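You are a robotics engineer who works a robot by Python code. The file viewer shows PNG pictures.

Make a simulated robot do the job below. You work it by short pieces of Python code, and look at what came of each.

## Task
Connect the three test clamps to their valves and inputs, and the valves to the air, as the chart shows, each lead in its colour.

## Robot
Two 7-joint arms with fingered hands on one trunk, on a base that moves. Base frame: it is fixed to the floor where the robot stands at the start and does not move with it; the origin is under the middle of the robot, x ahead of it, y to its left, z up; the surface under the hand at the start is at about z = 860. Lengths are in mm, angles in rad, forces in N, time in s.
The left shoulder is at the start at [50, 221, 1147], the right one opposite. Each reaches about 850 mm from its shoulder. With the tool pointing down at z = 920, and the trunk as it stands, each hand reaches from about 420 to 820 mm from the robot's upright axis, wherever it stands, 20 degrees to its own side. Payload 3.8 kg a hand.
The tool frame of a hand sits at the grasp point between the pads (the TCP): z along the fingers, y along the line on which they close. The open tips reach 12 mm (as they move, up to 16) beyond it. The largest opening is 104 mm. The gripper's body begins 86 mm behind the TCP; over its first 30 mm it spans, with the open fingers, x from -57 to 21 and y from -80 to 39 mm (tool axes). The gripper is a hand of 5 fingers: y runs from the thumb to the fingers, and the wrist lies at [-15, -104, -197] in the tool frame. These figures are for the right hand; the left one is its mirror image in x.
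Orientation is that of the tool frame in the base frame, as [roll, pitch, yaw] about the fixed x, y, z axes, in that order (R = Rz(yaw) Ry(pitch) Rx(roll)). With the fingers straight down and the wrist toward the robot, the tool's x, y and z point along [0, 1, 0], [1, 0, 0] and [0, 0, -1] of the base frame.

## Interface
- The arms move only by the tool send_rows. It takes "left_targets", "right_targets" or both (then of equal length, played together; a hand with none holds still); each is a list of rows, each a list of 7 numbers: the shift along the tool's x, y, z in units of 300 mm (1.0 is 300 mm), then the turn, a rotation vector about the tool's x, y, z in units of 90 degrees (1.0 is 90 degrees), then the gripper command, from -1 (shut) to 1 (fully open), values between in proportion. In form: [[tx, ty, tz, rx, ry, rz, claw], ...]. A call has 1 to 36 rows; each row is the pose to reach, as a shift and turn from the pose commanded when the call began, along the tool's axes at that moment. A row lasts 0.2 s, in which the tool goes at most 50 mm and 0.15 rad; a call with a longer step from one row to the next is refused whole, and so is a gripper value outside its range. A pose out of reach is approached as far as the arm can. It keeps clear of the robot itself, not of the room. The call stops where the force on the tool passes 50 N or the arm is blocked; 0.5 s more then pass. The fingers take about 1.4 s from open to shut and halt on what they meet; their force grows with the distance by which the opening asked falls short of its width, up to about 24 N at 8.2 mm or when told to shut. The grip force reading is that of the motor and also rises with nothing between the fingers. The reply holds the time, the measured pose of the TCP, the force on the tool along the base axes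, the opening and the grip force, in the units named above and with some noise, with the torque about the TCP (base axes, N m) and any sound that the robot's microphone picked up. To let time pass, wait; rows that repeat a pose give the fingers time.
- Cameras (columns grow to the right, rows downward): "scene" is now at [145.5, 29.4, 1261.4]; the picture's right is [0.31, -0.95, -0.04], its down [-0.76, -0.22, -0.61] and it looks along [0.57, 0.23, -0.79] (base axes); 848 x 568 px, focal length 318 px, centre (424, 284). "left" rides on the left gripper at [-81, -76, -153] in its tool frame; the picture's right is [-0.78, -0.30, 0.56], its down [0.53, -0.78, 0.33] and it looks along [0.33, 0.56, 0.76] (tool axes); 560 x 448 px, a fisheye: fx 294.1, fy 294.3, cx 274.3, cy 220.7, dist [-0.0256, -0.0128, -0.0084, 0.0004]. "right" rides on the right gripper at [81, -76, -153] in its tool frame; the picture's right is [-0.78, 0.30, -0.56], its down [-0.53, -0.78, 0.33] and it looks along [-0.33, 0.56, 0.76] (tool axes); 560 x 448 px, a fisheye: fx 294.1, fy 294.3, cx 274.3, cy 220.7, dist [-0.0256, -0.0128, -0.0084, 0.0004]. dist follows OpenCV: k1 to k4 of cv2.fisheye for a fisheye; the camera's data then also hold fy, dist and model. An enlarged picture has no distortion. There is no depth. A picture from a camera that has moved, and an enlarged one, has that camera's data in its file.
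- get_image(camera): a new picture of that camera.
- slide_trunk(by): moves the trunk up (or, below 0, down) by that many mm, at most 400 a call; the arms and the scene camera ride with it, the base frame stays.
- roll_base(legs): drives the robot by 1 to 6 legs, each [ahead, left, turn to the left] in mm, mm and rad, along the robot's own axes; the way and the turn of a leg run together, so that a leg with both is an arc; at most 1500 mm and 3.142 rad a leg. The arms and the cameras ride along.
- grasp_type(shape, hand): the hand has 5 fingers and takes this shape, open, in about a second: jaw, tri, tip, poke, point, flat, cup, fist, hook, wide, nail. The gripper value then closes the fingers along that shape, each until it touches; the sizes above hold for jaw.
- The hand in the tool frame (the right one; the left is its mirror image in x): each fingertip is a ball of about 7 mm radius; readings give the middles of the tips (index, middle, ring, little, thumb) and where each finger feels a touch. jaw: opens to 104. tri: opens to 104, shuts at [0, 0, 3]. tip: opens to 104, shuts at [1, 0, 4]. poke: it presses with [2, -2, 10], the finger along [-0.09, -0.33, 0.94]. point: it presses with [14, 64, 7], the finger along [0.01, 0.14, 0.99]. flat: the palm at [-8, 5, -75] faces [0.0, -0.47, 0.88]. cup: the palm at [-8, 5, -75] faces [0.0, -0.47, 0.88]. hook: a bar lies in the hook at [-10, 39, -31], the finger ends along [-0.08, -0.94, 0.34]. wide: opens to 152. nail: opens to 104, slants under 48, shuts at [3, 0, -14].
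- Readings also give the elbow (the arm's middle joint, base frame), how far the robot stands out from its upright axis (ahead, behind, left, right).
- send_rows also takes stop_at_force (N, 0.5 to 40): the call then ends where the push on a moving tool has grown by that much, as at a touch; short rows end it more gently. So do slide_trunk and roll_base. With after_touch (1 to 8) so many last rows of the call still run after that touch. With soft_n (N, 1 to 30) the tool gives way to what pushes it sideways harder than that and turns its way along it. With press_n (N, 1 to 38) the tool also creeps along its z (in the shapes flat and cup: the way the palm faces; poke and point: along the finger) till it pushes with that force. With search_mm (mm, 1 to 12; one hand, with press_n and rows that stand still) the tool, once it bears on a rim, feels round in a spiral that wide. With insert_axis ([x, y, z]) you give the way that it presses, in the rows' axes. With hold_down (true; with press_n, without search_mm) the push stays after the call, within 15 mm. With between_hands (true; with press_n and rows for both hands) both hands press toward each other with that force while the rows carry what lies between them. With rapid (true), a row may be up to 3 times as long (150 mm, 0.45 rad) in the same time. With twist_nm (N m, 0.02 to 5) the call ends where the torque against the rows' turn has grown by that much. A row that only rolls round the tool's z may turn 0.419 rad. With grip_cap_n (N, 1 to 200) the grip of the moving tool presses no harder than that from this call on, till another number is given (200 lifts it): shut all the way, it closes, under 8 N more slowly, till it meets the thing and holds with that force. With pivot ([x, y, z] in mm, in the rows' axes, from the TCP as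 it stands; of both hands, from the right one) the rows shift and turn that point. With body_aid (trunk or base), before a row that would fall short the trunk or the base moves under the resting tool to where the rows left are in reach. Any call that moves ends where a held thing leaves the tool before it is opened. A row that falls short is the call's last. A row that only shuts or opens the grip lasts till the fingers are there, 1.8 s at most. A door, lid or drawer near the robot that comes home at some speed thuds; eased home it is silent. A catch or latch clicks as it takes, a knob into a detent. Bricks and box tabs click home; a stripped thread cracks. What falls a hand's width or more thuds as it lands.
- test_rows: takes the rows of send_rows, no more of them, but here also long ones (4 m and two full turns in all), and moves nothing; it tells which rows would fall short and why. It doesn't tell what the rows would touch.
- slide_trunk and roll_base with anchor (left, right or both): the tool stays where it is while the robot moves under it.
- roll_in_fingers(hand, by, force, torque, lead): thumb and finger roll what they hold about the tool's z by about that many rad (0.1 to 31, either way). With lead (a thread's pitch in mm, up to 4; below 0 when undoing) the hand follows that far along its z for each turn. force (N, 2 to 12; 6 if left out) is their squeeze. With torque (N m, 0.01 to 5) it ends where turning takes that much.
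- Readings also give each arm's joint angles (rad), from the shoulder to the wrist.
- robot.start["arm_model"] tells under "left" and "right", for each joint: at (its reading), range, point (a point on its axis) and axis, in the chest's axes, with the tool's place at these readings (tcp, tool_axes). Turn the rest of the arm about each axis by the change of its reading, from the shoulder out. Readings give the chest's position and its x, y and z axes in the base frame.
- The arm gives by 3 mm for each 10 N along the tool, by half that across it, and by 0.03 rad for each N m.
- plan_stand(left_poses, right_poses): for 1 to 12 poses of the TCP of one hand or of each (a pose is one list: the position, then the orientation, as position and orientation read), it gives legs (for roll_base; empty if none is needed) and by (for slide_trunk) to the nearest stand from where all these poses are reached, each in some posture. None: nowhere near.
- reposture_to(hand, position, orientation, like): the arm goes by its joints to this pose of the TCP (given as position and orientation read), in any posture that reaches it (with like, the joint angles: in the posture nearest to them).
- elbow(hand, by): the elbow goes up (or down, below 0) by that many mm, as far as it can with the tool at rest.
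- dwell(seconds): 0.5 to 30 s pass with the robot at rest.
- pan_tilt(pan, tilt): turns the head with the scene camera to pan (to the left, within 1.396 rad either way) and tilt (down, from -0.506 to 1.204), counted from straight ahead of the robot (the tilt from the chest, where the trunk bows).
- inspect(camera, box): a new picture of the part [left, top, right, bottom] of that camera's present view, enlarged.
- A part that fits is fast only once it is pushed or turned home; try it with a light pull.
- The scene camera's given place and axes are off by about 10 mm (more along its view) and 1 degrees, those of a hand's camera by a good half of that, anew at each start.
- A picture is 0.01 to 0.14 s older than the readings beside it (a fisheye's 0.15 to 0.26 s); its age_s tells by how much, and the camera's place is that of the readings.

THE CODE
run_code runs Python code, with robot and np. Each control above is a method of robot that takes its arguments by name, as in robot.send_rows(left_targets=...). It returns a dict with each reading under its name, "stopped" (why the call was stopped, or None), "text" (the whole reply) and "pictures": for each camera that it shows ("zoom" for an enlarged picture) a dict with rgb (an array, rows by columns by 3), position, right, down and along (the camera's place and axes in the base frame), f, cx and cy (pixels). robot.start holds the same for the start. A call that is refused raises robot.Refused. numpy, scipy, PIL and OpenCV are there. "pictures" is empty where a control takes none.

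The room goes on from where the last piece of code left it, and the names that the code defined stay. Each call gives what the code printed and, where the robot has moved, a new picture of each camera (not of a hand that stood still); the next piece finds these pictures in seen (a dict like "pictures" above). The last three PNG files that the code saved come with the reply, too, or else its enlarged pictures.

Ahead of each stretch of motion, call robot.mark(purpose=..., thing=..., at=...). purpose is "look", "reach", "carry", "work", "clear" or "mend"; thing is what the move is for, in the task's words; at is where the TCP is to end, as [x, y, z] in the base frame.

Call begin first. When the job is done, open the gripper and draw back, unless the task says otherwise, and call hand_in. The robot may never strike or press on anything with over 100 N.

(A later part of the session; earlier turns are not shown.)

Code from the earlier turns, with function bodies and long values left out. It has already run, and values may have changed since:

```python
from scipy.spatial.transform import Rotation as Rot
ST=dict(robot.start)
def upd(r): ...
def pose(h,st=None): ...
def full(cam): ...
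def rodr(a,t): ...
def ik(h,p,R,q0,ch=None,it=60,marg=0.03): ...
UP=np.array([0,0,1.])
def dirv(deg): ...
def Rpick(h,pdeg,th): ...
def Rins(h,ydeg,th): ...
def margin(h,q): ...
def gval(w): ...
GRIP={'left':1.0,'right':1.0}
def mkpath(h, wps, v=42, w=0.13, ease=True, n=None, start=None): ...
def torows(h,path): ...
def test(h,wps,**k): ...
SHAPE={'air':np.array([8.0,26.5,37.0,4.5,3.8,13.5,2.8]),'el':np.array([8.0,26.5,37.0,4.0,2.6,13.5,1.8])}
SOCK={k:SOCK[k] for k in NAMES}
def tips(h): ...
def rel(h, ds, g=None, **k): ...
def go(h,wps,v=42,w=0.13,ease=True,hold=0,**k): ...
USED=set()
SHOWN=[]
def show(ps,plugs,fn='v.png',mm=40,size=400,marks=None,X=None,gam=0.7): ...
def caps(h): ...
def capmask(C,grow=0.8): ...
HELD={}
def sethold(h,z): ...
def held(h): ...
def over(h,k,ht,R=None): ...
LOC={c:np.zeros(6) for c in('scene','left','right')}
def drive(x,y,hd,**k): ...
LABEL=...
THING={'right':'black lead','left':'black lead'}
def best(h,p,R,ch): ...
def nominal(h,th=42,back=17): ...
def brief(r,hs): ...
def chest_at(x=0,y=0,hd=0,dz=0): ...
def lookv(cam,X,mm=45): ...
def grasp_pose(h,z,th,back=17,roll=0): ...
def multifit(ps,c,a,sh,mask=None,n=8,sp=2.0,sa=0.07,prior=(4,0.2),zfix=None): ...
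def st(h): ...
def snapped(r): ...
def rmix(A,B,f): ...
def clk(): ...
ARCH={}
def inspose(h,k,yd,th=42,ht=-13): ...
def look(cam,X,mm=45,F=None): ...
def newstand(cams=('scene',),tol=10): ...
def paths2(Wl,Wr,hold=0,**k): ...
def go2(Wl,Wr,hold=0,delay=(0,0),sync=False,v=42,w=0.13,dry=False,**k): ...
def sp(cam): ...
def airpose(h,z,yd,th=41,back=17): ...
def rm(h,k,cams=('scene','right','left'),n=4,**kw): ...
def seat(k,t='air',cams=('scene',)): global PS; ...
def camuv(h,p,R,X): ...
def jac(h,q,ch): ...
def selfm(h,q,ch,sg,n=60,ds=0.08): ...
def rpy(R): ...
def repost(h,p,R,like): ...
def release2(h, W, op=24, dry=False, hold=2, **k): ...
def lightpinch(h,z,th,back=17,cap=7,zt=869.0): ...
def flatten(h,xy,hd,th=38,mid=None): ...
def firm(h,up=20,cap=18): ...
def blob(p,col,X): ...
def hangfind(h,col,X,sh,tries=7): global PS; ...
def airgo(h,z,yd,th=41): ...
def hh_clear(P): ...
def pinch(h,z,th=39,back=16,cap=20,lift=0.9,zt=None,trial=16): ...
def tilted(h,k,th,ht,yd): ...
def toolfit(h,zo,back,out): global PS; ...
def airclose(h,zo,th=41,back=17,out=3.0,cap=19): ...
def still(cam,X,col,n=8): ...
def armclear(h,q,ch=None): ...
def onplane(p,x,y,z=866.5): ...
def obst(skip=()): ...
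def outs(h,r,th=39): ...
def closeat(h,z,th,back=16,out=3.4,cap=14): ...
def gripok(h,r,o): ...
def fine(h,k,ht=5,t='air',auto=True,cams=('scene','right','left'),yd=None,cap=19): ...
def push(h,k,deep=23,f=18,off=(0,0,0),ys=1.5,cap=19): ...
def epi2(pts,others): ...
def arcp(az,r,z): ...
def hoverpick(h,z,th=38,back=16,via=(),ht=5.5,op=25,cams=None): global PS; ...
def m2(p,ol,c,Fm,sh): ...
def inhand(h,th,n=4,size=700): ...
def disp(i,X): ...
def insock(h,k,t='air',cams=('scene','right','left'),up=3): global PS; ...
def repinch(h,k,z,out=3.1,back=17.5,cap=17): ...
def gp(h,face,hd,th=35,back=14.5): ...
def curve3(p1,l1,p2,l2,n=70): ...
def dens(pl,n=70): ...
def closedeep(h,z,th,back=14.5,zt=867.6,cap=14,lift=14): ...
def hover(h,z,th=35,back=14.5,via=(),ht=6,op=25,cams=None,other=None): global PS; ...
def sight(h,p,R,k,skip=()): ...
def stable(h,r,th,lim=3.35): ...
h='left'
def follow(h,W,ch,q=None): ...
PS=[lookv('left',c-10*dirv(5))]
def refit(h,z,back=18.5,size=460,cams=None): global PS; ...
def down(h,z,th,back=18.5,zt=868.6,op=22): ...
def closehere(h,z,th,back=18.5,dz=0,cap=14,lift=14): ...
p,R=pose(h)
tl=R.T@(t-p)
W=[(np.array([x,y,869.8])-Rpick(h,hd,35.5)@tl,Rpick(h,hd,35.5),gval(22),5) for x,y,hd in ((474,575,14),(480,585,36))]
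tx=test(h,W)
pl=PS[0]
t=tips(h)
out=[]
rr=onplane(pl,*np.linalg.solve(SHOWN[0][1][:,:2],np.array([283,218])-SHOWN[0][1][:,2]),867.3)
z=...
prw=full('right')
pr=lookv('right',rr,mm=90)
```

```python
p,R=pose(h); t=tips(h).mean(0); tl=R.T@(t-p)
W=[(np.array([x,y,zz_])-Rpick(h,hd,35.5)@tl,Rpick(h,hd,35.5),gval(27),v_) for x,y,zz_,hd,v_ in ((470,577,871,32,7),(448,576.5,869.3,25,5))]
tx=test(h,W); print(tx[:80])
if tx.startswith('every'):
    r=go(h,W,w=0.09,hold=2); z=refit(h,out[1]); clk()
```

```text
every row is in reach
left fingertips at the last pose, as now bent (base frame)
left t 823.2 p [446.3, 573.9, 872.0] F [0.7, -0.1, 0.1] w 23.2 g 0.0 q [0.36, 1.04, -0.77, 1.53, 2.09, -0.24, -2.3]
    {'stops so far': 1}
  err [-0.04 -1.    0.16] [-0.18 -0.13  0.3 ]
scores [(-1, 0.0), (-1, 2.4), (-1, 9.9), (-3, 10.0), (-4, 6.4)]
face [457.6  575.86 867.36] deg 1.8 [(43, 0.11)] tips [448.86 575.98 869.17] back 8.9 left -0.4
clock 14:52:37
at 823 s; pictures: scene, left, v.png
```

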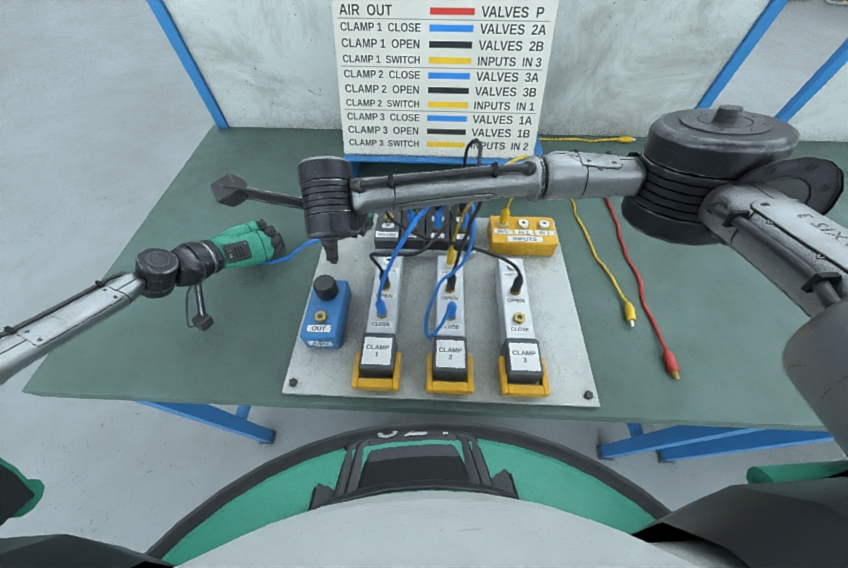

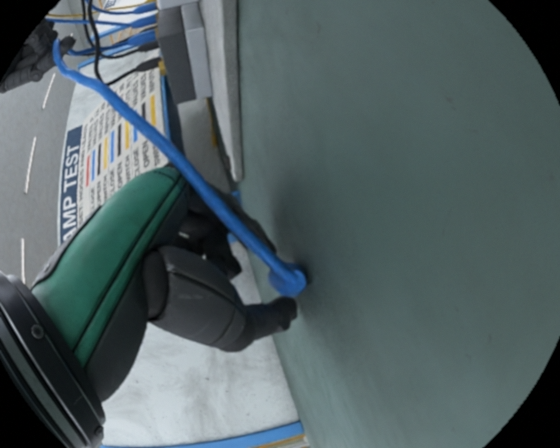

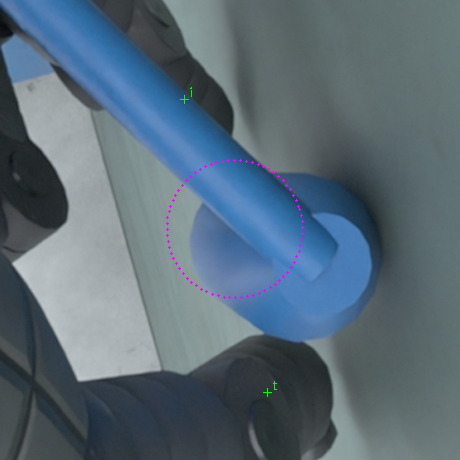

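```python
p,R=pose(h); t=tips(h).mean(0); tl=R.T@(t-p)
W=[(np.array([x,y,zz_])-Rpick(h,hd,th_)@tl,Rpick(h,hd,th_),gval(28),v_) for x,y,zz_,hd,th_,v_ in ((449,576,884,22,46,8),(428,577,890,12,62,8))]
tx=test(h,W); print(tx[:180])
if tx.startswith('every'):
    r=go(h,W,w=0.12,hold=2); LOC[h]=np.zeros(6); pl=lookv('left',np.array([420,578,867.]),mm=60); t=tips(h); show([pl],[],X=np.array([420,578,867.]),size=600,mm=60,marks={'i':t[0],'t':t[1]}); clk()
```

```text
every row is in reach
left fingertips at the last pose, as now bent (base frame): [[433.0, 556.0, 888.0], [413.0, 576.0, 939.0], [422.0, 581.0, 954.0], [428.0, 583.0, 965.0], [424.
left t 825.3 p [425.0, 573.7, 894.7] F [-0.2, -0.1, -0.3] w 23.7 g 0.0 q [0.76, 1.03, -0.96, 1.33, 1.98, -0.92, -1.95]
    {'stops so far': 1}
  err [-1.6  -2.19  0.74] [-0.2   0.06 -0.41]
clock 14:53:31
at 825 s; pictures: scene, left, v.png
```

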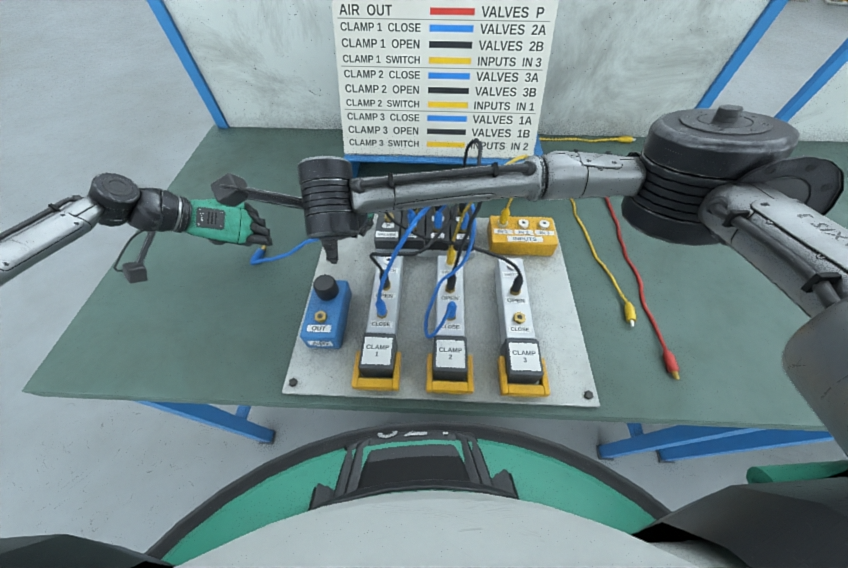

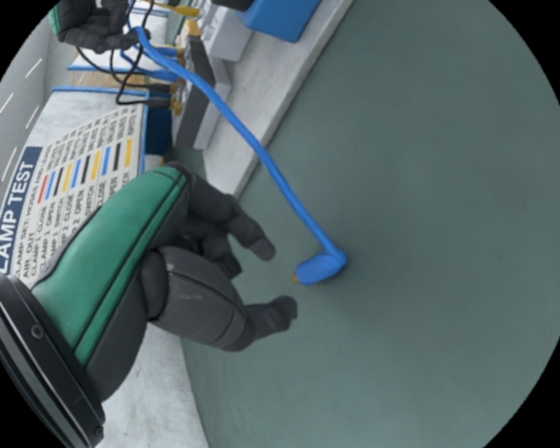

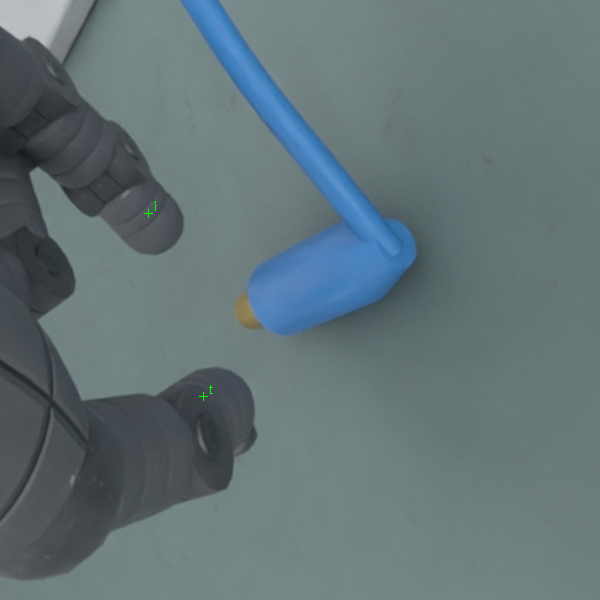

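```python
M=SHOWN[0][1]; up_=lambda q:np.linalg.solve(M[:,:2],np.array(q,float)-M[:,2])
f1=onplane(pl,*up_((268,300)),867.3); r1=onplane(pl,*up_((398,245)),867.3); a1=(f1-r1)/np.linalg.norm(f1-r1)
z=multifit([pl],f1,a1,SHAPE['air'],n=4,zfix=867.3); hd0=np.degrees(np.arctan2(z[1][1],z[1][0])); print(f1,r1,z[0],hd0,z[3])
z=(np.r_[0.5*(z[0]+f1)[:2],867.3],dirv(hd0),z[2]); tg,Rg,g=grasp_pose(h,z,84,12)
W=[(tg+[0,0,20],Rg,gval(26),12),(tg+[0,0,9],Rg,gval(25),7)]; tx=test(h,W); print(tx[:200])
if tx.startswith('every'):
    robot.mark(purpose='mend',thing='blue lead',at=tg.tolist())
    r=go(h,W,hold=1); z=refit(h,z); clk()
```

```text
scores [(102, 0.0), (101, 0.3), (100, 0.1), (100, 0.4)]
[429.88 574.73 867.3 ] [389.42 578.08 867.3 ] [427.82 574.92 865.58] -3.2373280798615642 [(131, 0.02)]
every row is in reach
left fingertips at the last pose, as now bent (base frame): [[419.0, 557.0, 875.0], [423.0, 581.0, 926.0], [439.0, 583.0, 936.0], [449.0, 583.0, 944.0], [421.0, 598.0, 876.0]]
left t 827.4 p [419.5, 577.5, 877.5] F [0.0, 0.2, -0.6] w 22.8 g 0.1 q [1.07, 0.66, -1.1, 0.69, 1.84, -1.51, -2.07]
    {'stops so far': 1}
  err [ 2.42  2.01 -2.54] [ 0.12 -0.42 -0.01]
scores [(122, 0.0), (-10, 5.6), (-16, 9.3), (-25, 9.1), (-26, 8.3)]
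face [427.28 576.8  862.55] deg -3.1 [(147, 0.05)] tips [419.62 577.85 874.8 ] back 7.7 left -0.6
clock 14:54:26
at 827 s; pictures: scene, left, v.png
```

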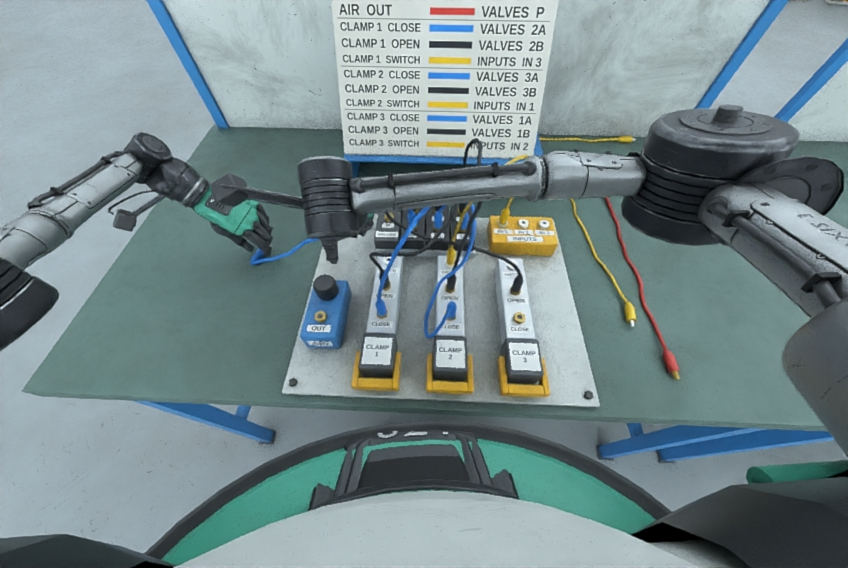

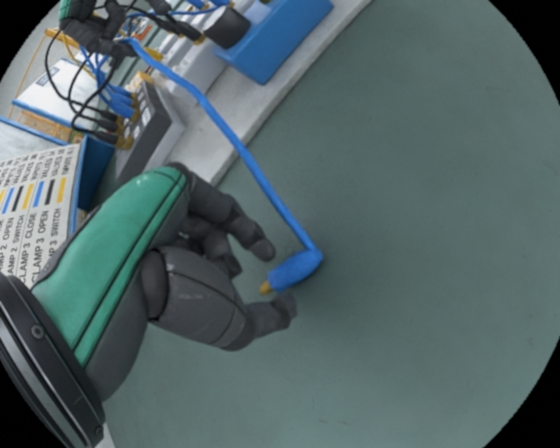

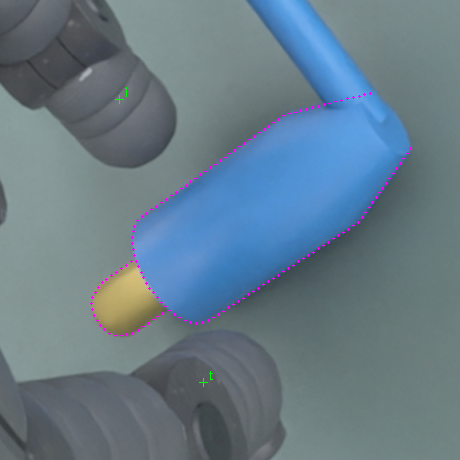

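```python
z=(np.array([425.0,578.4,867.3]),dirv(-3),SHAPE['air'])
r=lightpinch(h,z,84,back=12,cap=5,zt=869.6); o=outs(h,r,84)
if o and min(o)>0:
    p,R=pose(h); t=tips(h).mean(0); tl=R.T@(t-p); print(t); zt=t[2]+0.7
    Wd=[([420,590,zt],28,75),([426,602,zt],55,58),([430,606,zt-0.6],60,35.5)]
    W=[(np.array(g_)-Rpick(h,a,b)@tl,Rpick(h,a,b),-1,12) for g_,a,b in Wd]; tx=test(h,W,w=0.12); print(tx[:200])
    if tx.startswith('every'):
        r=go(h,W,w=0.12,hold=1); st(h); outs(h,r,35.5); print(tips(h).mean(0))
        HELD[h]=nominal(h,35.5,16)+(SHAPE['air'],); LOC[h]=np.zeros(6); z=inhand(h,35.5,size=500)
clk()
```

```text
left t 829.4 p [412.8, 579.0, 873.2] F [-0.4, 0.0, 1.5] w 25.7 g 0.1 q [1.05, 0.67, -1.09, 0.7, 1.84, -1.51, -2.06]
   STOPPED: stopped in row 6 (left hand): the force on the tool changed by as much as was asked; the commanded pose now lies on the row's line, as far along as the tool got {'left_touch': [None, None, None, None, [-3.7, -23.0, 11.9]], 'stops so far': 1}
  tips [413.   579.29 871.26] aim [413.02 579.03 867.3 ]
left t 831.0 p [413.1, 578.9, 873.3] F [-0.3, 0.0, 0.9] w 10.8 g 4.9 q [1.05, 0.67, -1.09, 0.7, 1.84, -1.51, -2.06]
    {'left_touch': [[-1.0, 8.7, 5.3], None, None, None, [-0.4, -8.3, 2.8]], 'stops so far': 1}
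  tips [-0.2, 13.0, 3.4] [0.6, -13.3, 3.2]
  touch out [5.4, 2.8] g 4.9
[413.62 579.02 870.03]
every row is in reach
left fingertips at the last pose, as now bent (base frame): [[441.0, 599.0, 868.0], [406.0, 572.0, 909.0], [405.0, 577.0, 926.0], [405.0, 579.0, 939.0], [418.0, 611.0, 870.0]]
left t 834.6 p [429.3, 602.3, 872.7] F [0.2, -1.1, 0.6] w 6.1 g 4.9 q [0.26, 0.96, -0.72, 1.73, -0.21, -0.56, 0.15]
    {'left_touch': [[-1.2, 9.0, 3.9], None, None, None, [-1.1, -7.0, 2.6]], 'stops so far': 1}
  err [ 0.57 -1.2   0.81] [-0.04 -0.16 -0.17]
  tips [-0.6, 9.5, 4.2] [-0.8, -8.8, 3.4]
  touch out [3.2, 2.4] g 4.9
[430.96 604.45 869.93]
scores [(43, 0.0), (43, 0.1), (43, 0.2), (24, 5.4)]
face [ 6.6   0.12 17.67] axis [ 0.54 -0.13  0.83] theta 32.9 back [16.3 14.7] plug out 4.16 tips out [2.8  2.53] [(64, 0.04)]
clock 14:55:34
at 835 s; pictures: scene, left, v.png
```

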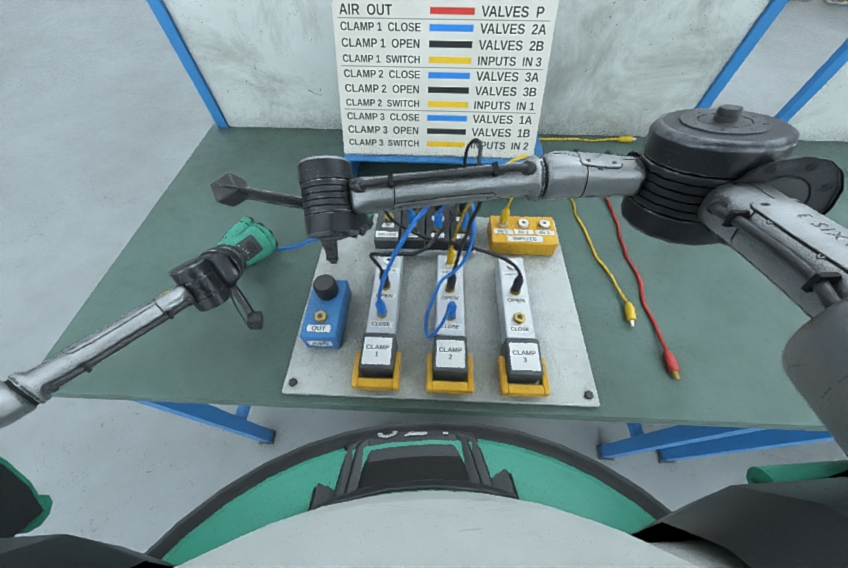

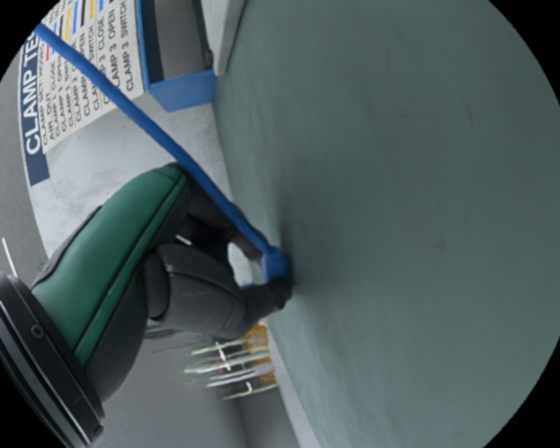

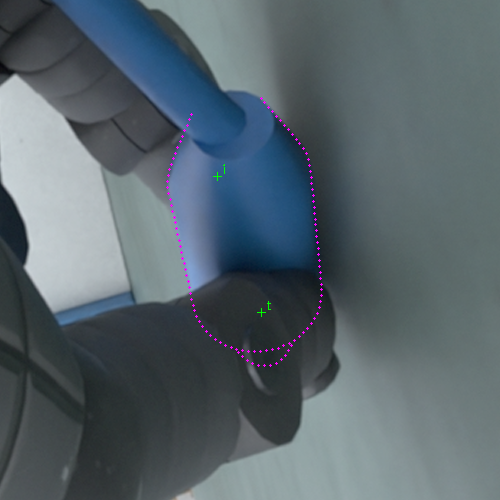

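```python
c=np.r_[z[0][:2],867.3]-2*z[1]; z=(c,dirv(np.degrees(np.arctan2(z[1][1],z[1][0]))),z[2])
d=-2.5*z[1]
r=rel(h,[[0,0,0],d*0.5+[0,0,-0.6],d+[0,0,-1.2],d+[0,0,-1.2]],g=gval(22),grip_cap_n=200); st(h); z=refit(h,z); print(np.degrees(np.arctan2(pose(h)[1][1,2],pose(h)[1][0,2]))); clk()
```

```text
left t 836.4 p [428.9, 600.2, 870.4] F [-0.4, 0.3, 0.2] w 24.1 g 0.0 q [0.25, 0.96, -0.72, 1.73, -0.22, -0.56, 0.15]
    {'stops so far': 1}
  tips [0.2, 18.0, 4.3] [-0.5, -18.7, 2.4]
scores [(72, 0.0), (72, 0.1), (71, 0.2), (70, 0.1), (38, 4.3)]
face [434.45 612.19 866.39] deg 74.7 [(99, 0.01)] tips [429.93 602.66 868.33] back 10.4 left -1.9
59.819361261808616
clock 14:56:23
at 836 s; pictures: scene, left, v.png
```

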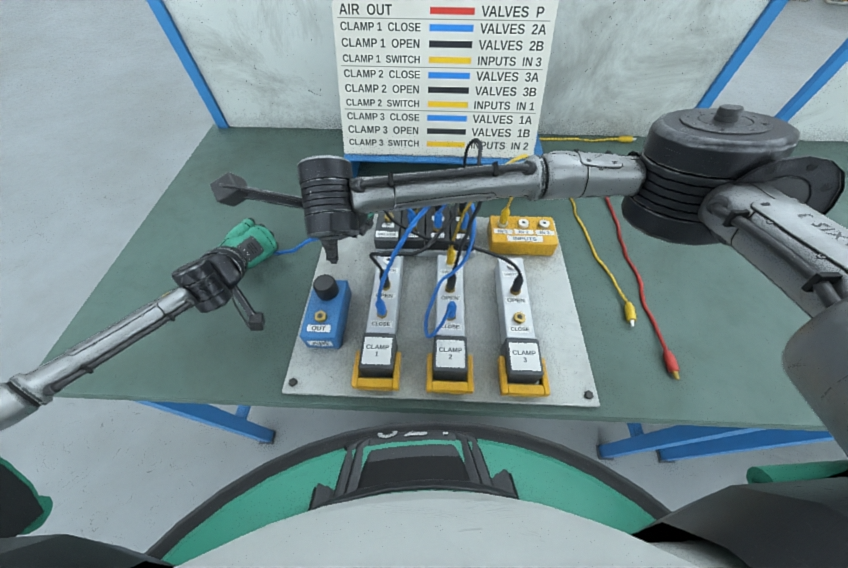

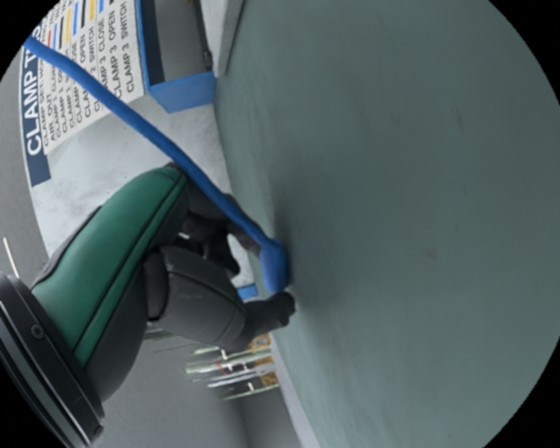

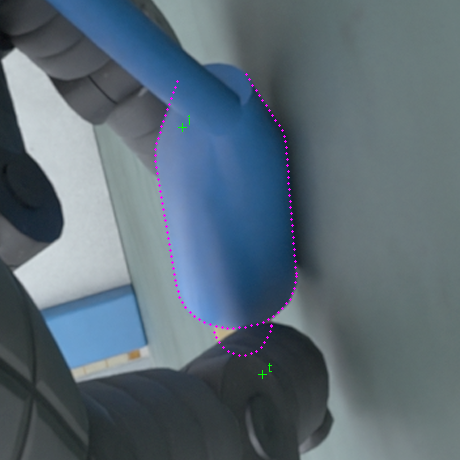

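```python
z=down('left',(z[0],dirv(73),z[2]),36,back=19.5,zt=868.3); clk()
```

```text
left t 838.3 p [427.2, 592.8, 870.1] F [-0.3, -0.6, 1.3] w 24.1 g 0.2 q [0.25, 0.81, -0.69, 1.73, -0.3, -0.84, 0.2]
    {'stops so far': 1}
scores [(42, 0.0), (42, 0.1), (42, 0.0), (41, 0.2), (21, 8.1)]
face [431.6  614.5  866.53] deg 71.9 [(67, 0.04)] tips [427.65 595.42 868.02] back 19.4 left 2.2
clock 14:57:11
at 838 s; pictures: scene, left, v.png
```

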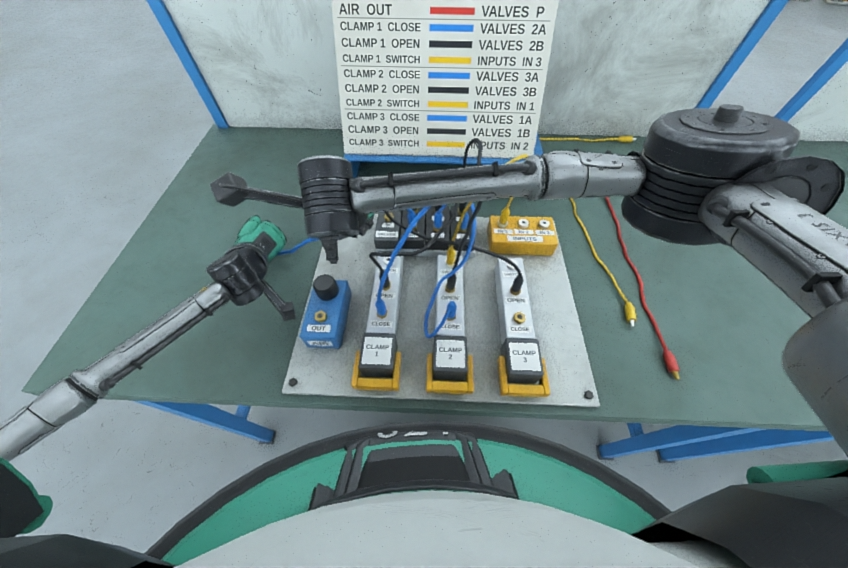

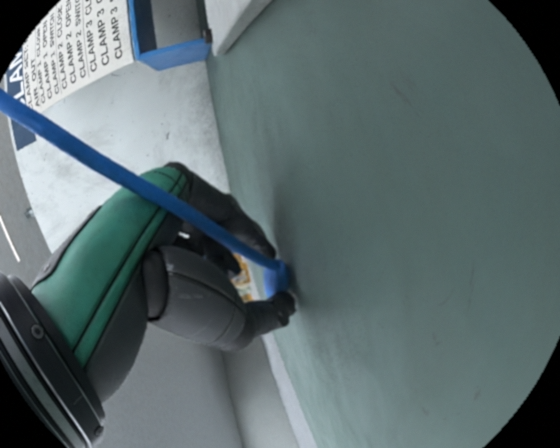

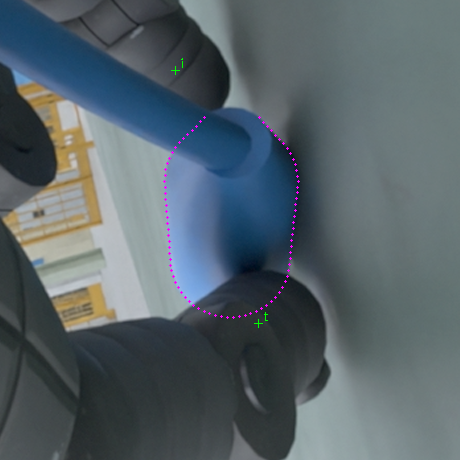

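```python
r,o=closehere('left',z,36,back=18.5,dz=-0.3)
if o: LOC['left']=np.zeros(6); z=inhand('left',36,size=500)
clk()
```

```text
left t 840.2 p [423.2, 592.3, 870.0] F [0.0, -0.3, 0.2] w 13.7 g 14.8 q [0.24, 0.82, -0.69, 1.74, -0.31, -0.84, 0.2]
    {'left_touch': [[0.3, 9.6, 3.6], None, None, None, [-0.5, -7.4, 1.5]], 'stops so far': 1}
  tips [-0.1, 12.9, 2.7] [-0.2, -12.4, 2.9]
  touch out [1.9, 1.3] g 14.8
  tips [424.09 594.31 868.25]
left t 841.4 p [424.2, 592.0, 884.0] F [-0.4, 1.6, -0.7] w 13.2 g 13.9 q [0.25, 0.84, -0.68, 1.78, -0.27, -0.86, 0.18]
    {'left_touch': [[0.1, 8.2, 3.8], None, None, None, [-0.5, -7.1, 2.4]], 'stops so far': 1}
  tips [-1.1, 13.1, 3.9] [-0.2, -12.4, 2.9]
  touch out [2.2, 1.8] g 13.9
scores [(37, 0.0), (37, 0.2), (37, 0.1), (37, 0.1)]
face [ 9.34  2.2  17.42] axis [0.59 0.08 0.8 ] theta 36.1 back [16.2 18.4] plug out 2.77 tips out [3.19 1.88] [(57, 0.03)]
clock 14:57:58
at 841 s; pictures: scene, left, v.png
```

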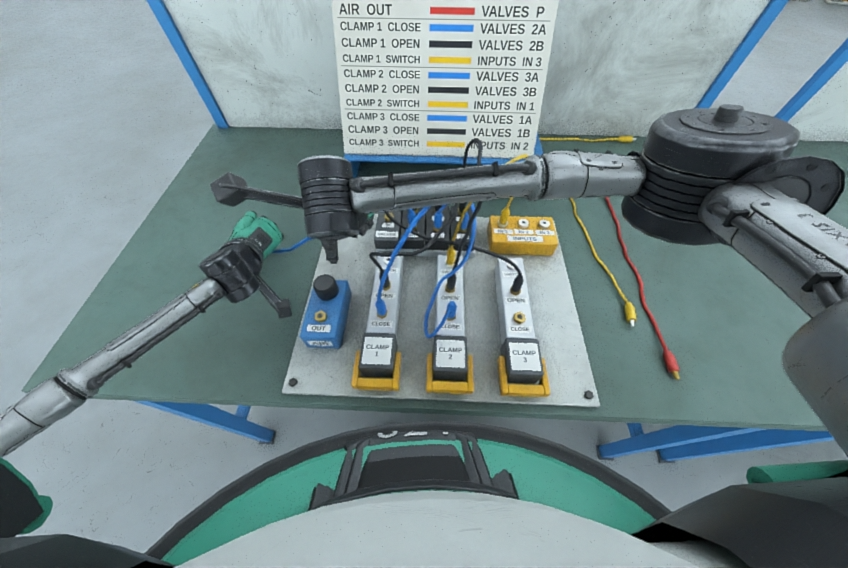

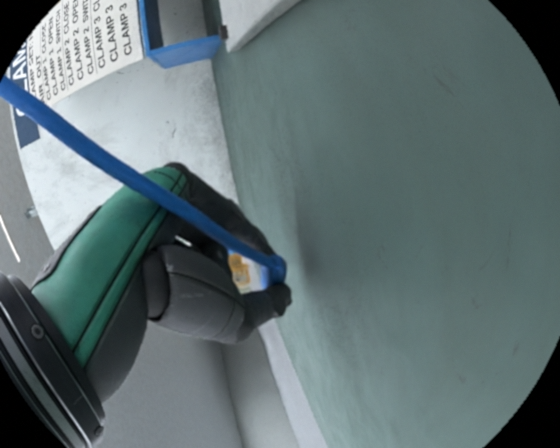

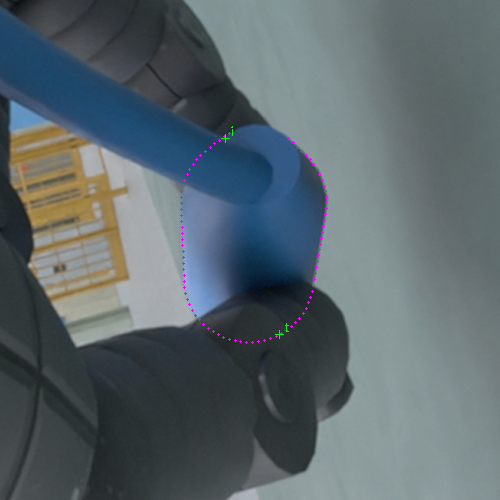

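```python
h='left'; sethold(h,(z[0]-2.5*z[1],z[1],z[2])); p0,R0=pose(h); pR,RR=pose('right'); ARCH.pop('B3',None)
hp,hR=over(h,'C3',16,Rins(h,18,36)); Ro=Rins('right',28,50)
Wl=[(p0+[4,-22,36],rmix(R0,hR,0.1),-1,16),(np.array([440,500,1000.]),rmix(R0,hR,0.4),-1,30),(np.array([450,390,1130.]),rmix(R0,hR,0.75),-1,38),(np.array([440,265,1185.]),hR,-1,40),(np.array([395,125,1180.]),hR,-1,38),(np.array([358,50,1110.]),hR,-1,30),(hp+[0,-3,40],hR,-1,26),(hp,hR,-1,9)]
Wr=[(pR+[24,4,14],RR,gval(62),16),(pR+[50,4,75],RR,gval(62),30),(np.array([490,260,1185.]),rmix(RR,Ro,0.2),gval(40),44),(np.array([500,20,1200.]),rmix(RR,Ro,0.6),gval(25),44),(np.array([445,-135,1060.]),Ro,gval(25),40)]
P,ok=go2(Wl,Wr,delay=(2,0),dry=True); print(hh_clear(P),sight('right',*Wr[-1][:2],'C3'))
if ok and hh_clear(P)>40:
    robot.mark(purpose='carry',thing='blue lead to CLAMP 3 CLOSE',at=hp.tolist())
    r=go2(Wl,Wr,delay=(2,0),hold=1); st(h); outs(h,r,36); print(r.get('heard'))
    if not r['stopped']: z=rm(h,'C3')
clk()
```

```text
35 rows every row is in reach
left 
92 ((47, 'O3'), 401, 27, array([ 408., -228., 1220.]))
left t 848.8 p [357.1, 50.6, 965.2] F [-0.2, -1.2, -0.3] w 13.2 g 13.9 q [0.74, 0.28, -1.42, 2.06, 0.14, -1.31, 1.88]
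right t 848.8 p [445.4, -135.0, 1058.9] F [0.1, -0.8, -1.1] w 26.7 g 0.0 q [1.2, 1.82, -1.56, 1.78, 2.76, -0.93, -0.57]
    {'left_touch': [[0.0, 9.4, 4.5], None, None, None, [0.2, -6.9, 1.6]], 'stops so far': 1}
  tips [-0.7, 12.1, 3.0] [0.6, -12.0, 1.7]
  touch out [2.6, 0.8] g 13.9
None
scene n=2 was 0.08 now 0.01/0.01 ; right n=3 was 0.97 now 0.15/0.16 ; left n=2 was 2.36 now 0.08/0.09
scores [(110, 0.0), (110, 0.7), (109, 0.1), (57, 2.3)]
tool face [ 6.13  0.39 12.62] axis [0.6  0.06 0.8 ] | base axis [-0.02  0.   -1.  ] fit [(33, 0.11), (122, 0.07), (57, 0.24)]
tip - socket [ 0.79  1.7  20.24]
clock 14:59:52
at 849 s; pictures: scene, right, left, v.png
```

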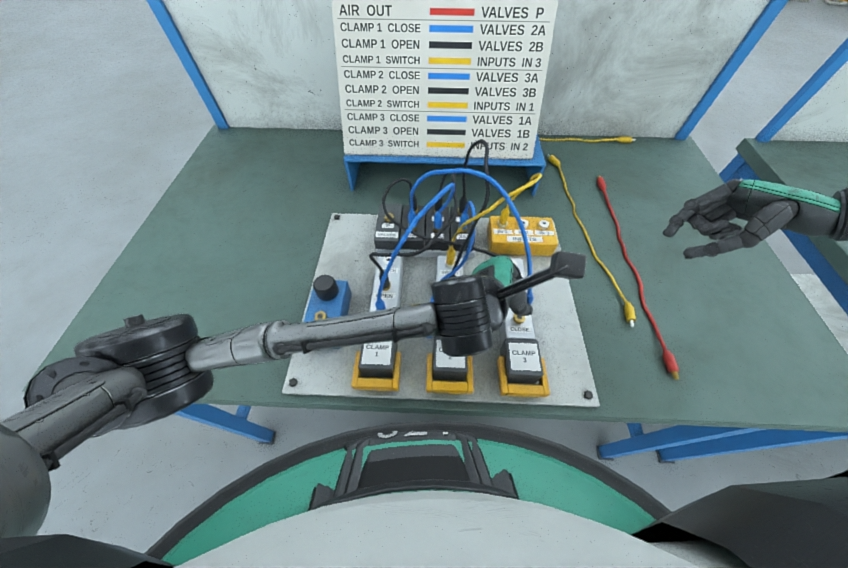

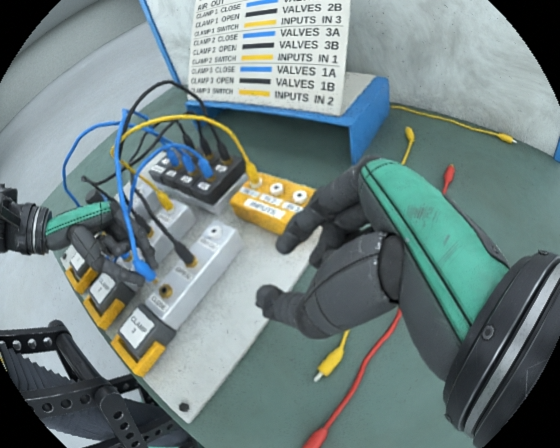

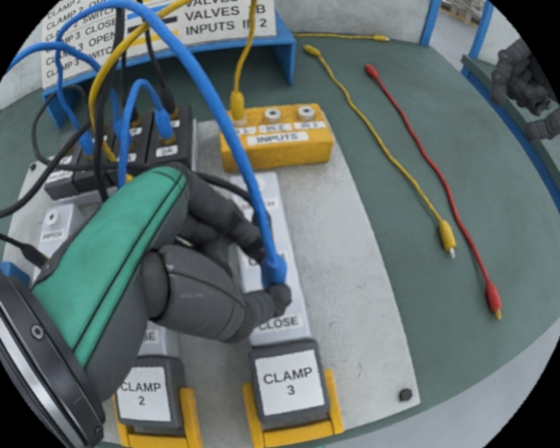

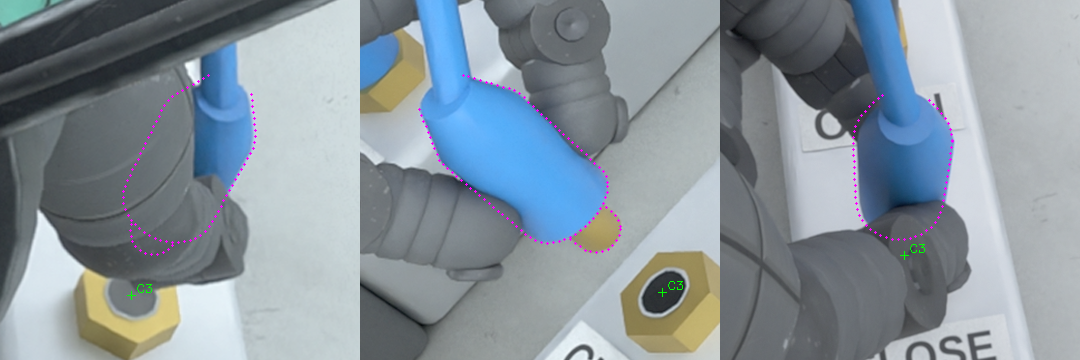

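```python
def home(h,k,D=19,f=19,ys=1.0,ns=2.5):
    R=pose(h)[1]; y=R[:,1]*[1,1,0]; y/=np.linalg.norm(y); kn=-R[:,2]*[1,1,0]; kn-=(kn@y)*y; kn/=np.linalg.norm(kn)
    ds=np.linspace(0,D,max(int(D/2.1),2)+1)[1:]
    r=rel(h,[-y*ys*np.clip((d/D-0.2)/0.5,0,1)+kn*ns*np.clip((d/D-0.3)/0.6,0,1)-[0,0,d] for d in ds],stop_at_force=f)
    c,a,sh=held(h); print('  tip-socket by reading',c+sh[5]*a-SOCK[k],'HEARD',r.get('heard')); st(h)
    F=np.array(r[h+'_ft_force']); f_=np.array(ST[h+'_fingertips'])
    if not snapped(r) and F[2]<19 and abs(f_[0,0]-f_[4,0])<6 and r[h+'_grip_force']>9:
        lat=np.clip(F[:2]*0.45,-2.5,2.5)
        r=rel(h,[np.r_[lat*min(1,(i+1)/3),-1.4*(i+1)] for i in range(5)],stop_at_force=8); print('  more: HEARD',r.get('heard')); st(h)
    if snapped(r): USED.add(k)
    return r
def push(h,k,deep=24.5,f=19,off=(0,0,0),ys=1.0,cap=19):
    c,a,sh=held(h); ht=(c+sh[5]*a-SOCK[k])[2]
    p1,R1=over(h,k,0); p1=p1+np.array(off,float)
    robot.mark(purpose='work',thing=THING[h]+' into '+LABEL[k],at=(p1-[0,0,13]).tolist())
    hs=[x for x in (12,9,6.5,4.5,2.8) if x<ht-1]+[1.3,0,-1.5,-3.3,-5.5]
    r=upd(robot.send_rows(**{h+'_targets':torows(h,[(p1+[0,0,d],R1,-1) for d in hs])},stop_at_force=5)); brief(r,[h])
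    c,a,sh=held(h); e=c+sh[5]*a-SOCK[k]; print('  tip-socket by reading',e)
    if e[2]>-2.4 or (r['stopped'] and e[2]>-3.0): print('ON RIM?'); return r
    return home(h,k,deep-5.5,f,ys)
robot.mark(purpose='carry',thing='blue lead to CLAMP 3 CLOSE',at=over(h,'C3',5)[0].tolist())
r=fine('left','C3'); clk()
```

```text
{'O3-1B': ('i', 12), 'O3': ('i', 13), 'C2': ('k', 16)}
left t 850.3 p [355.4, 48.2, 952.3] F [0.2, 0.1, 0.1] w 13.2 g 14.1 q [0.72, 0.29, -1.44, 2.04, 0.08, -1.27, 1.9]
    {'left_touch': [[-0.1, 8.8, 3.5], None, None, None, [0.2, -7.1, 1.4]], 'stops so far': 1}
  err [-0.34 -0.71  2.35] [-0.19  0.21 -0.04]
  tips [-0.7, 12.1, 3.0] [0.6, -12.0, 1.7]
  touch out [2.3, 0.7] g 14.1
scene n=4 was 0.13 now 0.13/0.30 ; right n=3 was 0.91 now 0.11/0.17 ; left n=2 was 0.69 now 0.09/0.09
scores [(118, 0.0), (117, 0.0), (116, 0.1), (19, 5.9)]
tool face [ 7.74  0.4  15.61] axis [0.59 0.06 0.8 ] | base axis [-0.   -0.01 -1.  ] fit [(38, 0.14), (119, 0.07), (56, 0.15)]
tip - socket [-0.46 -1.36  4.  ]
tilt 0.4 good True
left t 852.0 p [356.1, 49.0, 942.5] F [-1.0, -1.0, 3.9] w 13.2 g 13.5 q [0.7, 0.3, -1.45, 2.02, 0.05, -1.24, 1.9]
    {'left_touch': [[-0.1, 8.7, 3.1], None, None, None, [-1.9, -7.2, 2.4]], 'stops so far': 1}
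  tip-socket by reading [ 0.55 -0.54 -5.79]
left t 854.3 p [354.6, 48.1, 930.3] F [0.0, -0.4, 16.4] w 14.1 g 14.0 q [0.7, 0.31, -1.48, 2.0, 0.02, -1.2, 1.93]
    {'left_touch': [[-1.2, 7.4, 3.4], None, None, None, [-2.5, -6.5, 2.3]], 'heard': 'snap', 'stops so far': 1}
  tip-socket by reading [ -0.63  -1.71 -17.96] HEARD snap
  tips [-0.7, 12.1, 3.0] [-1.4, -11.7, 3.1]
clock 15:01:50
at 854 s; pictures: scene, left, w.png, v.png
```

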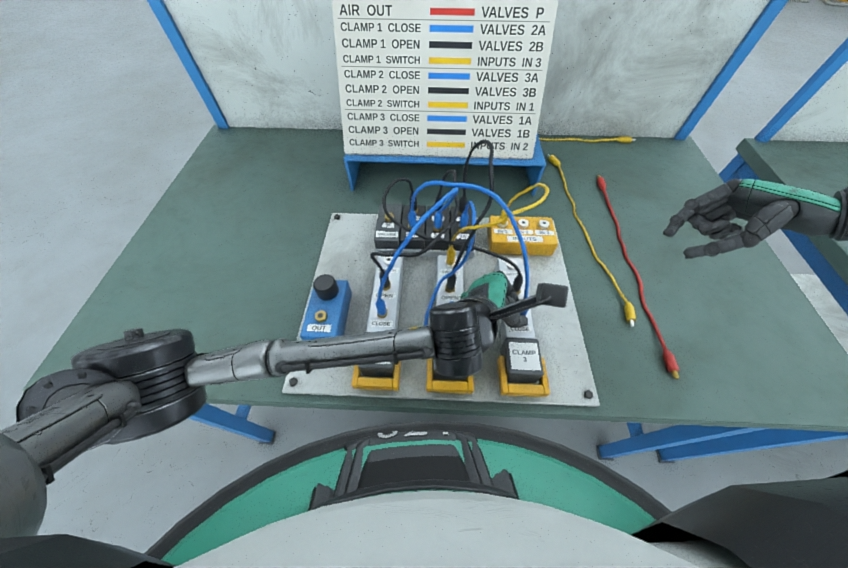

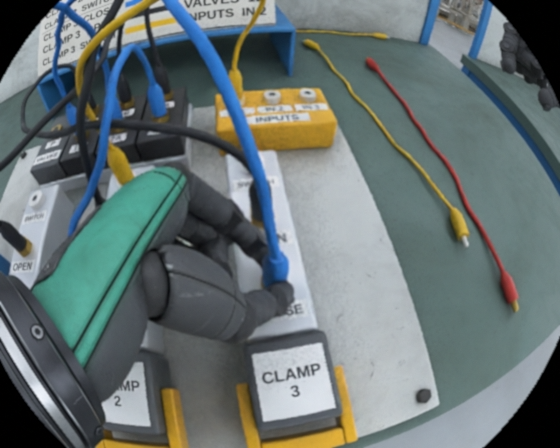

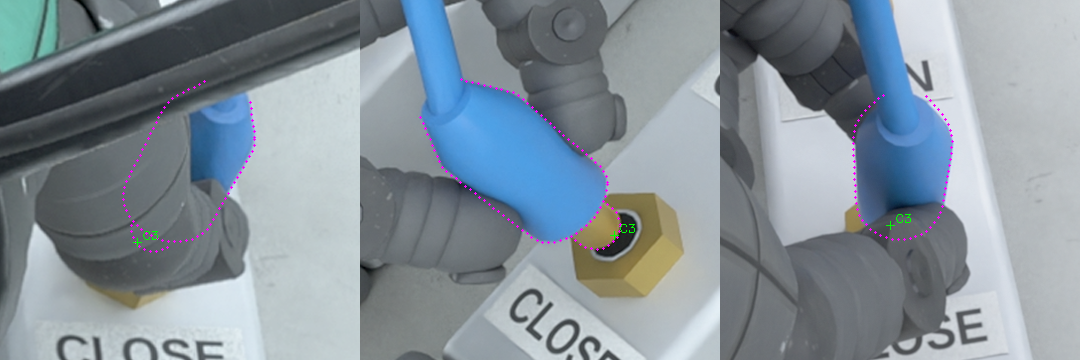

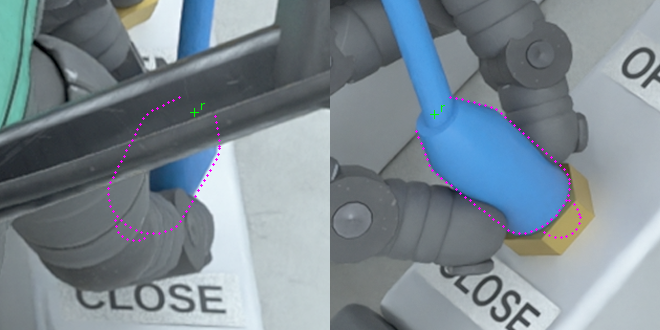

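```python
ps=sp('scene'); ps['vw']=LOC['scene'].copy()
for n_,q in dict(y1nf=(631,320),y1nr=(626,302),y1ff=(551,157),y1fr=(558,166),rnf=(675,372),rnr=(667,352),rff=(601,178),rfr=(603,190),y3f=(632,140),y3r=(618,139),y3c=(580,138),y3c2=(548,139)).items(): print(n_,np.round(onplane(ps,*q,866)),end=' | ')
print(); print('table',[np.round(onplane(ps,*q,859.5)[:2]).tolist() for q in [(690,139),(770,245),(847,345),(847,427),(600,416)]],'plate',[np.round(onplane(ps,*q,872)[:2]).tolist() for q in [(555,219),(598,405)]],'leg',np.round(onplane(ps,534,197,860)))
def reach(h,p,R,ch,m=0.15):
    b=best(h,p,R,ch); return b
PY={'steep':gp('right',[427,-157],182,80,13),'turned':gp('right',[520,-300],-30,35),'far':gp('right',[780,-130],-20,35),'S3':inspose('right','S3',0,38),'IN2':inspose('right','IN2',10,38)}
for S_ in [(60,-100,10,100),(80,-200,10,100),(80,-200,10,0),(60,-100,10,0),(0,-100,0,0),(100,-300,20,0),(20,0,0,0)]:
    ch=chest_at(*S_); out=[]
    for k,(p,R) in PY.items():
        b=best('right',p,R,ch); out.append(f"{k} {b[0]:.2f}"+(f" {np.round(b[1],1).tolist()}" if k=='steep' and b[1] is not None else ''))
    print(S_,' | '.join(out))
clk()
```

```text
y1nf [ 424. -165.  866.] | y1nr [ 463. -160.  866.] | y1ff [888. -18. 866.] | y1fr [853. -36. 866.] | rnf [ 339. -224.  866.] | rnr [ 373. -218.  866.] | rff [ 829. -142.  866.] | rfr [ 783. -143.  866.] | y3f [1018. -239.  866.] | y3r [1015. -201.  866.] | y3c [996. -97. 866.] | y3c2 [971.  -9. 866.] | 
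table [[1072.0, -406.0], [687.0, -487.0], [462.0, -537.0], [309.0, -470.0], [241.0, -100.0]] plate [[649.0, -26.0], [253.0, -92.0]] leg [727.  19. 860.]
(60, -100, 10, 100) steep 0.06 [1.8, 0.2, -2.4, 1.7, 1.8, -1.5, 2.9] | turned 0.28 | far 0.89 | S3 0.49 | IN2 0.87
(80, -200, 10, 100) steep 0.10 [1.8, -0.2, -2.4, 1.4, 2.2, -1.4, 2.9] | turned 0.30 | far 0.65 | S3 0.60 | IN2 0.66
(80, -200, 10, 0) steep 0.10 [2.3, -0.2, -2.4, 1.7, 2.3, -1.5, 2.9] | turned -1.00 | far 0.83 | S3 0.54 | IN2 0.72
(60, -100, 10, 0) steep 0.10 [2.3, 0.1, -2.4, 1.9, 2.1, -1.4, 2.9] | turned -1.00 | far 0.90 | S3 0.27 | IN2 0.62
(0, -100, 0, 0) steep 0.30 [2.1, 0.0, -2.3, 1.5, 2.0, -1.6, 2.7] | turned 0.21 | far 0.66 | S3 0.58 | IN2 0.69
(100, -300, 20, 0) steep 0.05 [2.3, -0.3, -2.4, 1.5, 2.5, -1.5, 2.9] | turned -1.00 | far 0.80 | S3 0.44 | IN2 0.62
(20, 0, 0, 0) steep 0.25 [2.2, 0.3, -2.3, 1.8, 1.8, -1.6, 2.7] | turned 0.20 | far 0.87 | S3 0.30 | IN2 0.78
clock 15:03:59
at 854 s; pictures: none, as the robot has not moved
```

```python
def rideto(h,S_):
    # pose of a hand that rides along to stand S_ (no trunk change)
    x0,y0,h0=ST['robot x, y, heading']; Q=rodr(UP,np.radians(S_[2])-h0); p,R=pose(h); return np.array([S_[0],S_[1],0])+Q@(p-[x0,y0,0]),Q@R
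def follow2(h,p0,R0,W,ch,q):
    mg=[]; pp,RR=p0,R0
    for p_,R_ in W:
        n=int(max(np.linalg.norm(p_-pp)/40,Rot.from_matrix(R_@RR.T).magnitude()/0.15))+1; m=9
        for f in np.linspace(0,1,n+1)[1:]:
            pt,Rt=pp+f*(p_-pp),rmix(RR,R_,f)
            for mm in (0.3,0.15,0.03):
                q2,e=ik(h,pt,Rt,q,ch,it=20,marg=mm)
                if e<3e-3: break
            q=q2; m=min(m,float(margin(h,q).min()) if e<3e-3 else -1)
        mg.append(round(m,2)); pp,RR=p_,R_
    return mg,np.round(q,1)
st_=gp('right',[424,-165],186,80,12)
for S_ in [(0,-100,0,100),(0,-100,0,30),(-20,-150,0,60),(20,-50,0,60)]:
    ch=chest_at(*S_); p0,R0=rideto('right',S_); p0=p0+[0,0,S_[3]-100]
    for tp,hd in (((530,-330),-50),((560,-360),-30)):
        W=[(st_[0]+[0,-60,120],Rpick('right',-100,80)),(st_[0]+[0,0,60],st_[1]),st_,gp('right',[480,-250],-110,80),gp('right',tp,hd,60),gp('right',tp,hd,35),(np.array([480,-100,1020.]),Rins('right',10,10)),inspose('right','S3',0,38),(np.array([600,-100,1050.]),Rins('right',50,10)),gp('right',[865,-30],20,35)]
        print(S_,tp,hd,follow2('right',p0,R0,W,ch,np.array(ST['right_joint angles'])))
clk()
```

```text
(0, -100, 0, 100) (530, -330) -50 ([0.15, 0.3, 0.34, 0.3, 0.3, 0.3, 0.37, 0.58, 0.72, -1], array([ 1. , -0.1, -0.8,  0.5,  1.7, -0.7, -2.6]))
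(0, -100, 0, 100) (560, -360) -30 ([0.15, 0.3, 0.34, 0.3, 0.3, 0.58, 0.5, 0.58, 0.78, -1], array([ 1. , -0.1, -0.8,  0.5,  1.7, -0.7, -2.5]))
(0, -100, 0, 30) (530, -330) -50 ([0.07, 0.3, 0.32, 0.3, 0.3, 0.3, 0.34, 0.49, 0.66, -1], array([ 1.2, -0.1, -0.9,  0.5,  1.8, -0.7, -2.4]))
(0, -100, 0, 30) (560, -360) -30 ([0.07, 0.3, 0.32, 0.3, 0.3, 0.43, 0.33, 0.49, 0.66, -1], array([ 1.2, -0.1, -0.9,  0.5,  1.8, -0.7, -2.4]))
(-20, -150, 0, 60) (530, -330) -50 ([0.13, 0.26, 0.3, 0.3, 0.3, 0.3, 0.38, 0.57, 0.63, -1], array([ 1. , -0.2, -0.9,  0.5,  1.7, -0.7, -2.4]))
(-20, -150, 0, 60) (560, -360) -30 ([0.13, 0.26, 0.3, 0.3, 0.3, 0.47, 0.52, 0.57, 0.62, -1], array([ 1. , -0.2, -0.9,  0.5,  1.7, -0.7, -2.4]))
(20, -50, 0, 60) (530, -330) -50 ([0.06, 0.15, 0.27, 0.3, 0.3, 0.3, 0.29, 0.37, 0.55, -1], array([ 1.2, -0.2, -0.8,  0.1,  2. , -0.8, -2.8]))
(20, -50, 0, 60) (560, -360) -30 ([0.06, 0.15, 0.27, 0.3, 0.3, 0.5, 0.3, 0.37, 0.55, -1], array([ 1.2, -0.2, -0.8,  0.1,  1.9, -0.8, -2.8]))
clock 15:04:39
at 854 s; pictures: none, as the robot has not moved
```

```python
h='left'; p0,R0=pose(h); Rt=Rins(h,10,30)
W=[(p0+[-5,16,20],R0,gval(24),12),(np.array([335,72,1040.]),R0,gval(24),30),(np.array([325,110,1170.]),R0,gval(24),40),(np.array([330,470,1190.]),Rt,gval(25),46)]
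tx=test(h,W); print(tx[:100])
if tx.startswith('every'):
    r=release2(h,W,hold=0)
    if not r['stopped']:
        THING['right']='yellow lead'; robot.mark(purpose='reach',thing='yellow lead',at=[436,-164,872])
        r=drive(0,-100,0); newstand(); print(pose('left')[0],pose('right')[0]); clk()
```

```text
every row is in reach
left fingertips at the last pose, as now bent (base frame): [[345.0, 469.0, 11
left t 859.7 p [333.1, 467.5, 1197.5] F [-1.1, 0.2, -0.9] w 25.4 g 0.1 q [0.4, 1.08, 0.12, 2.17, 1.48, -1.46, 0.7]
    {'stops so far': 1}
base [-1.2, -103.5, -0.011] took 2.3 None None
stand shift [-0.13  0.59  0.03] n 6 res 0.27
[ 416.7  126.5 1197.4] [ 345.6 -482.9 1060.2]
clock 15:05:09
at 862 s; pictures: scene, right, left, 4167_zoom.png
```

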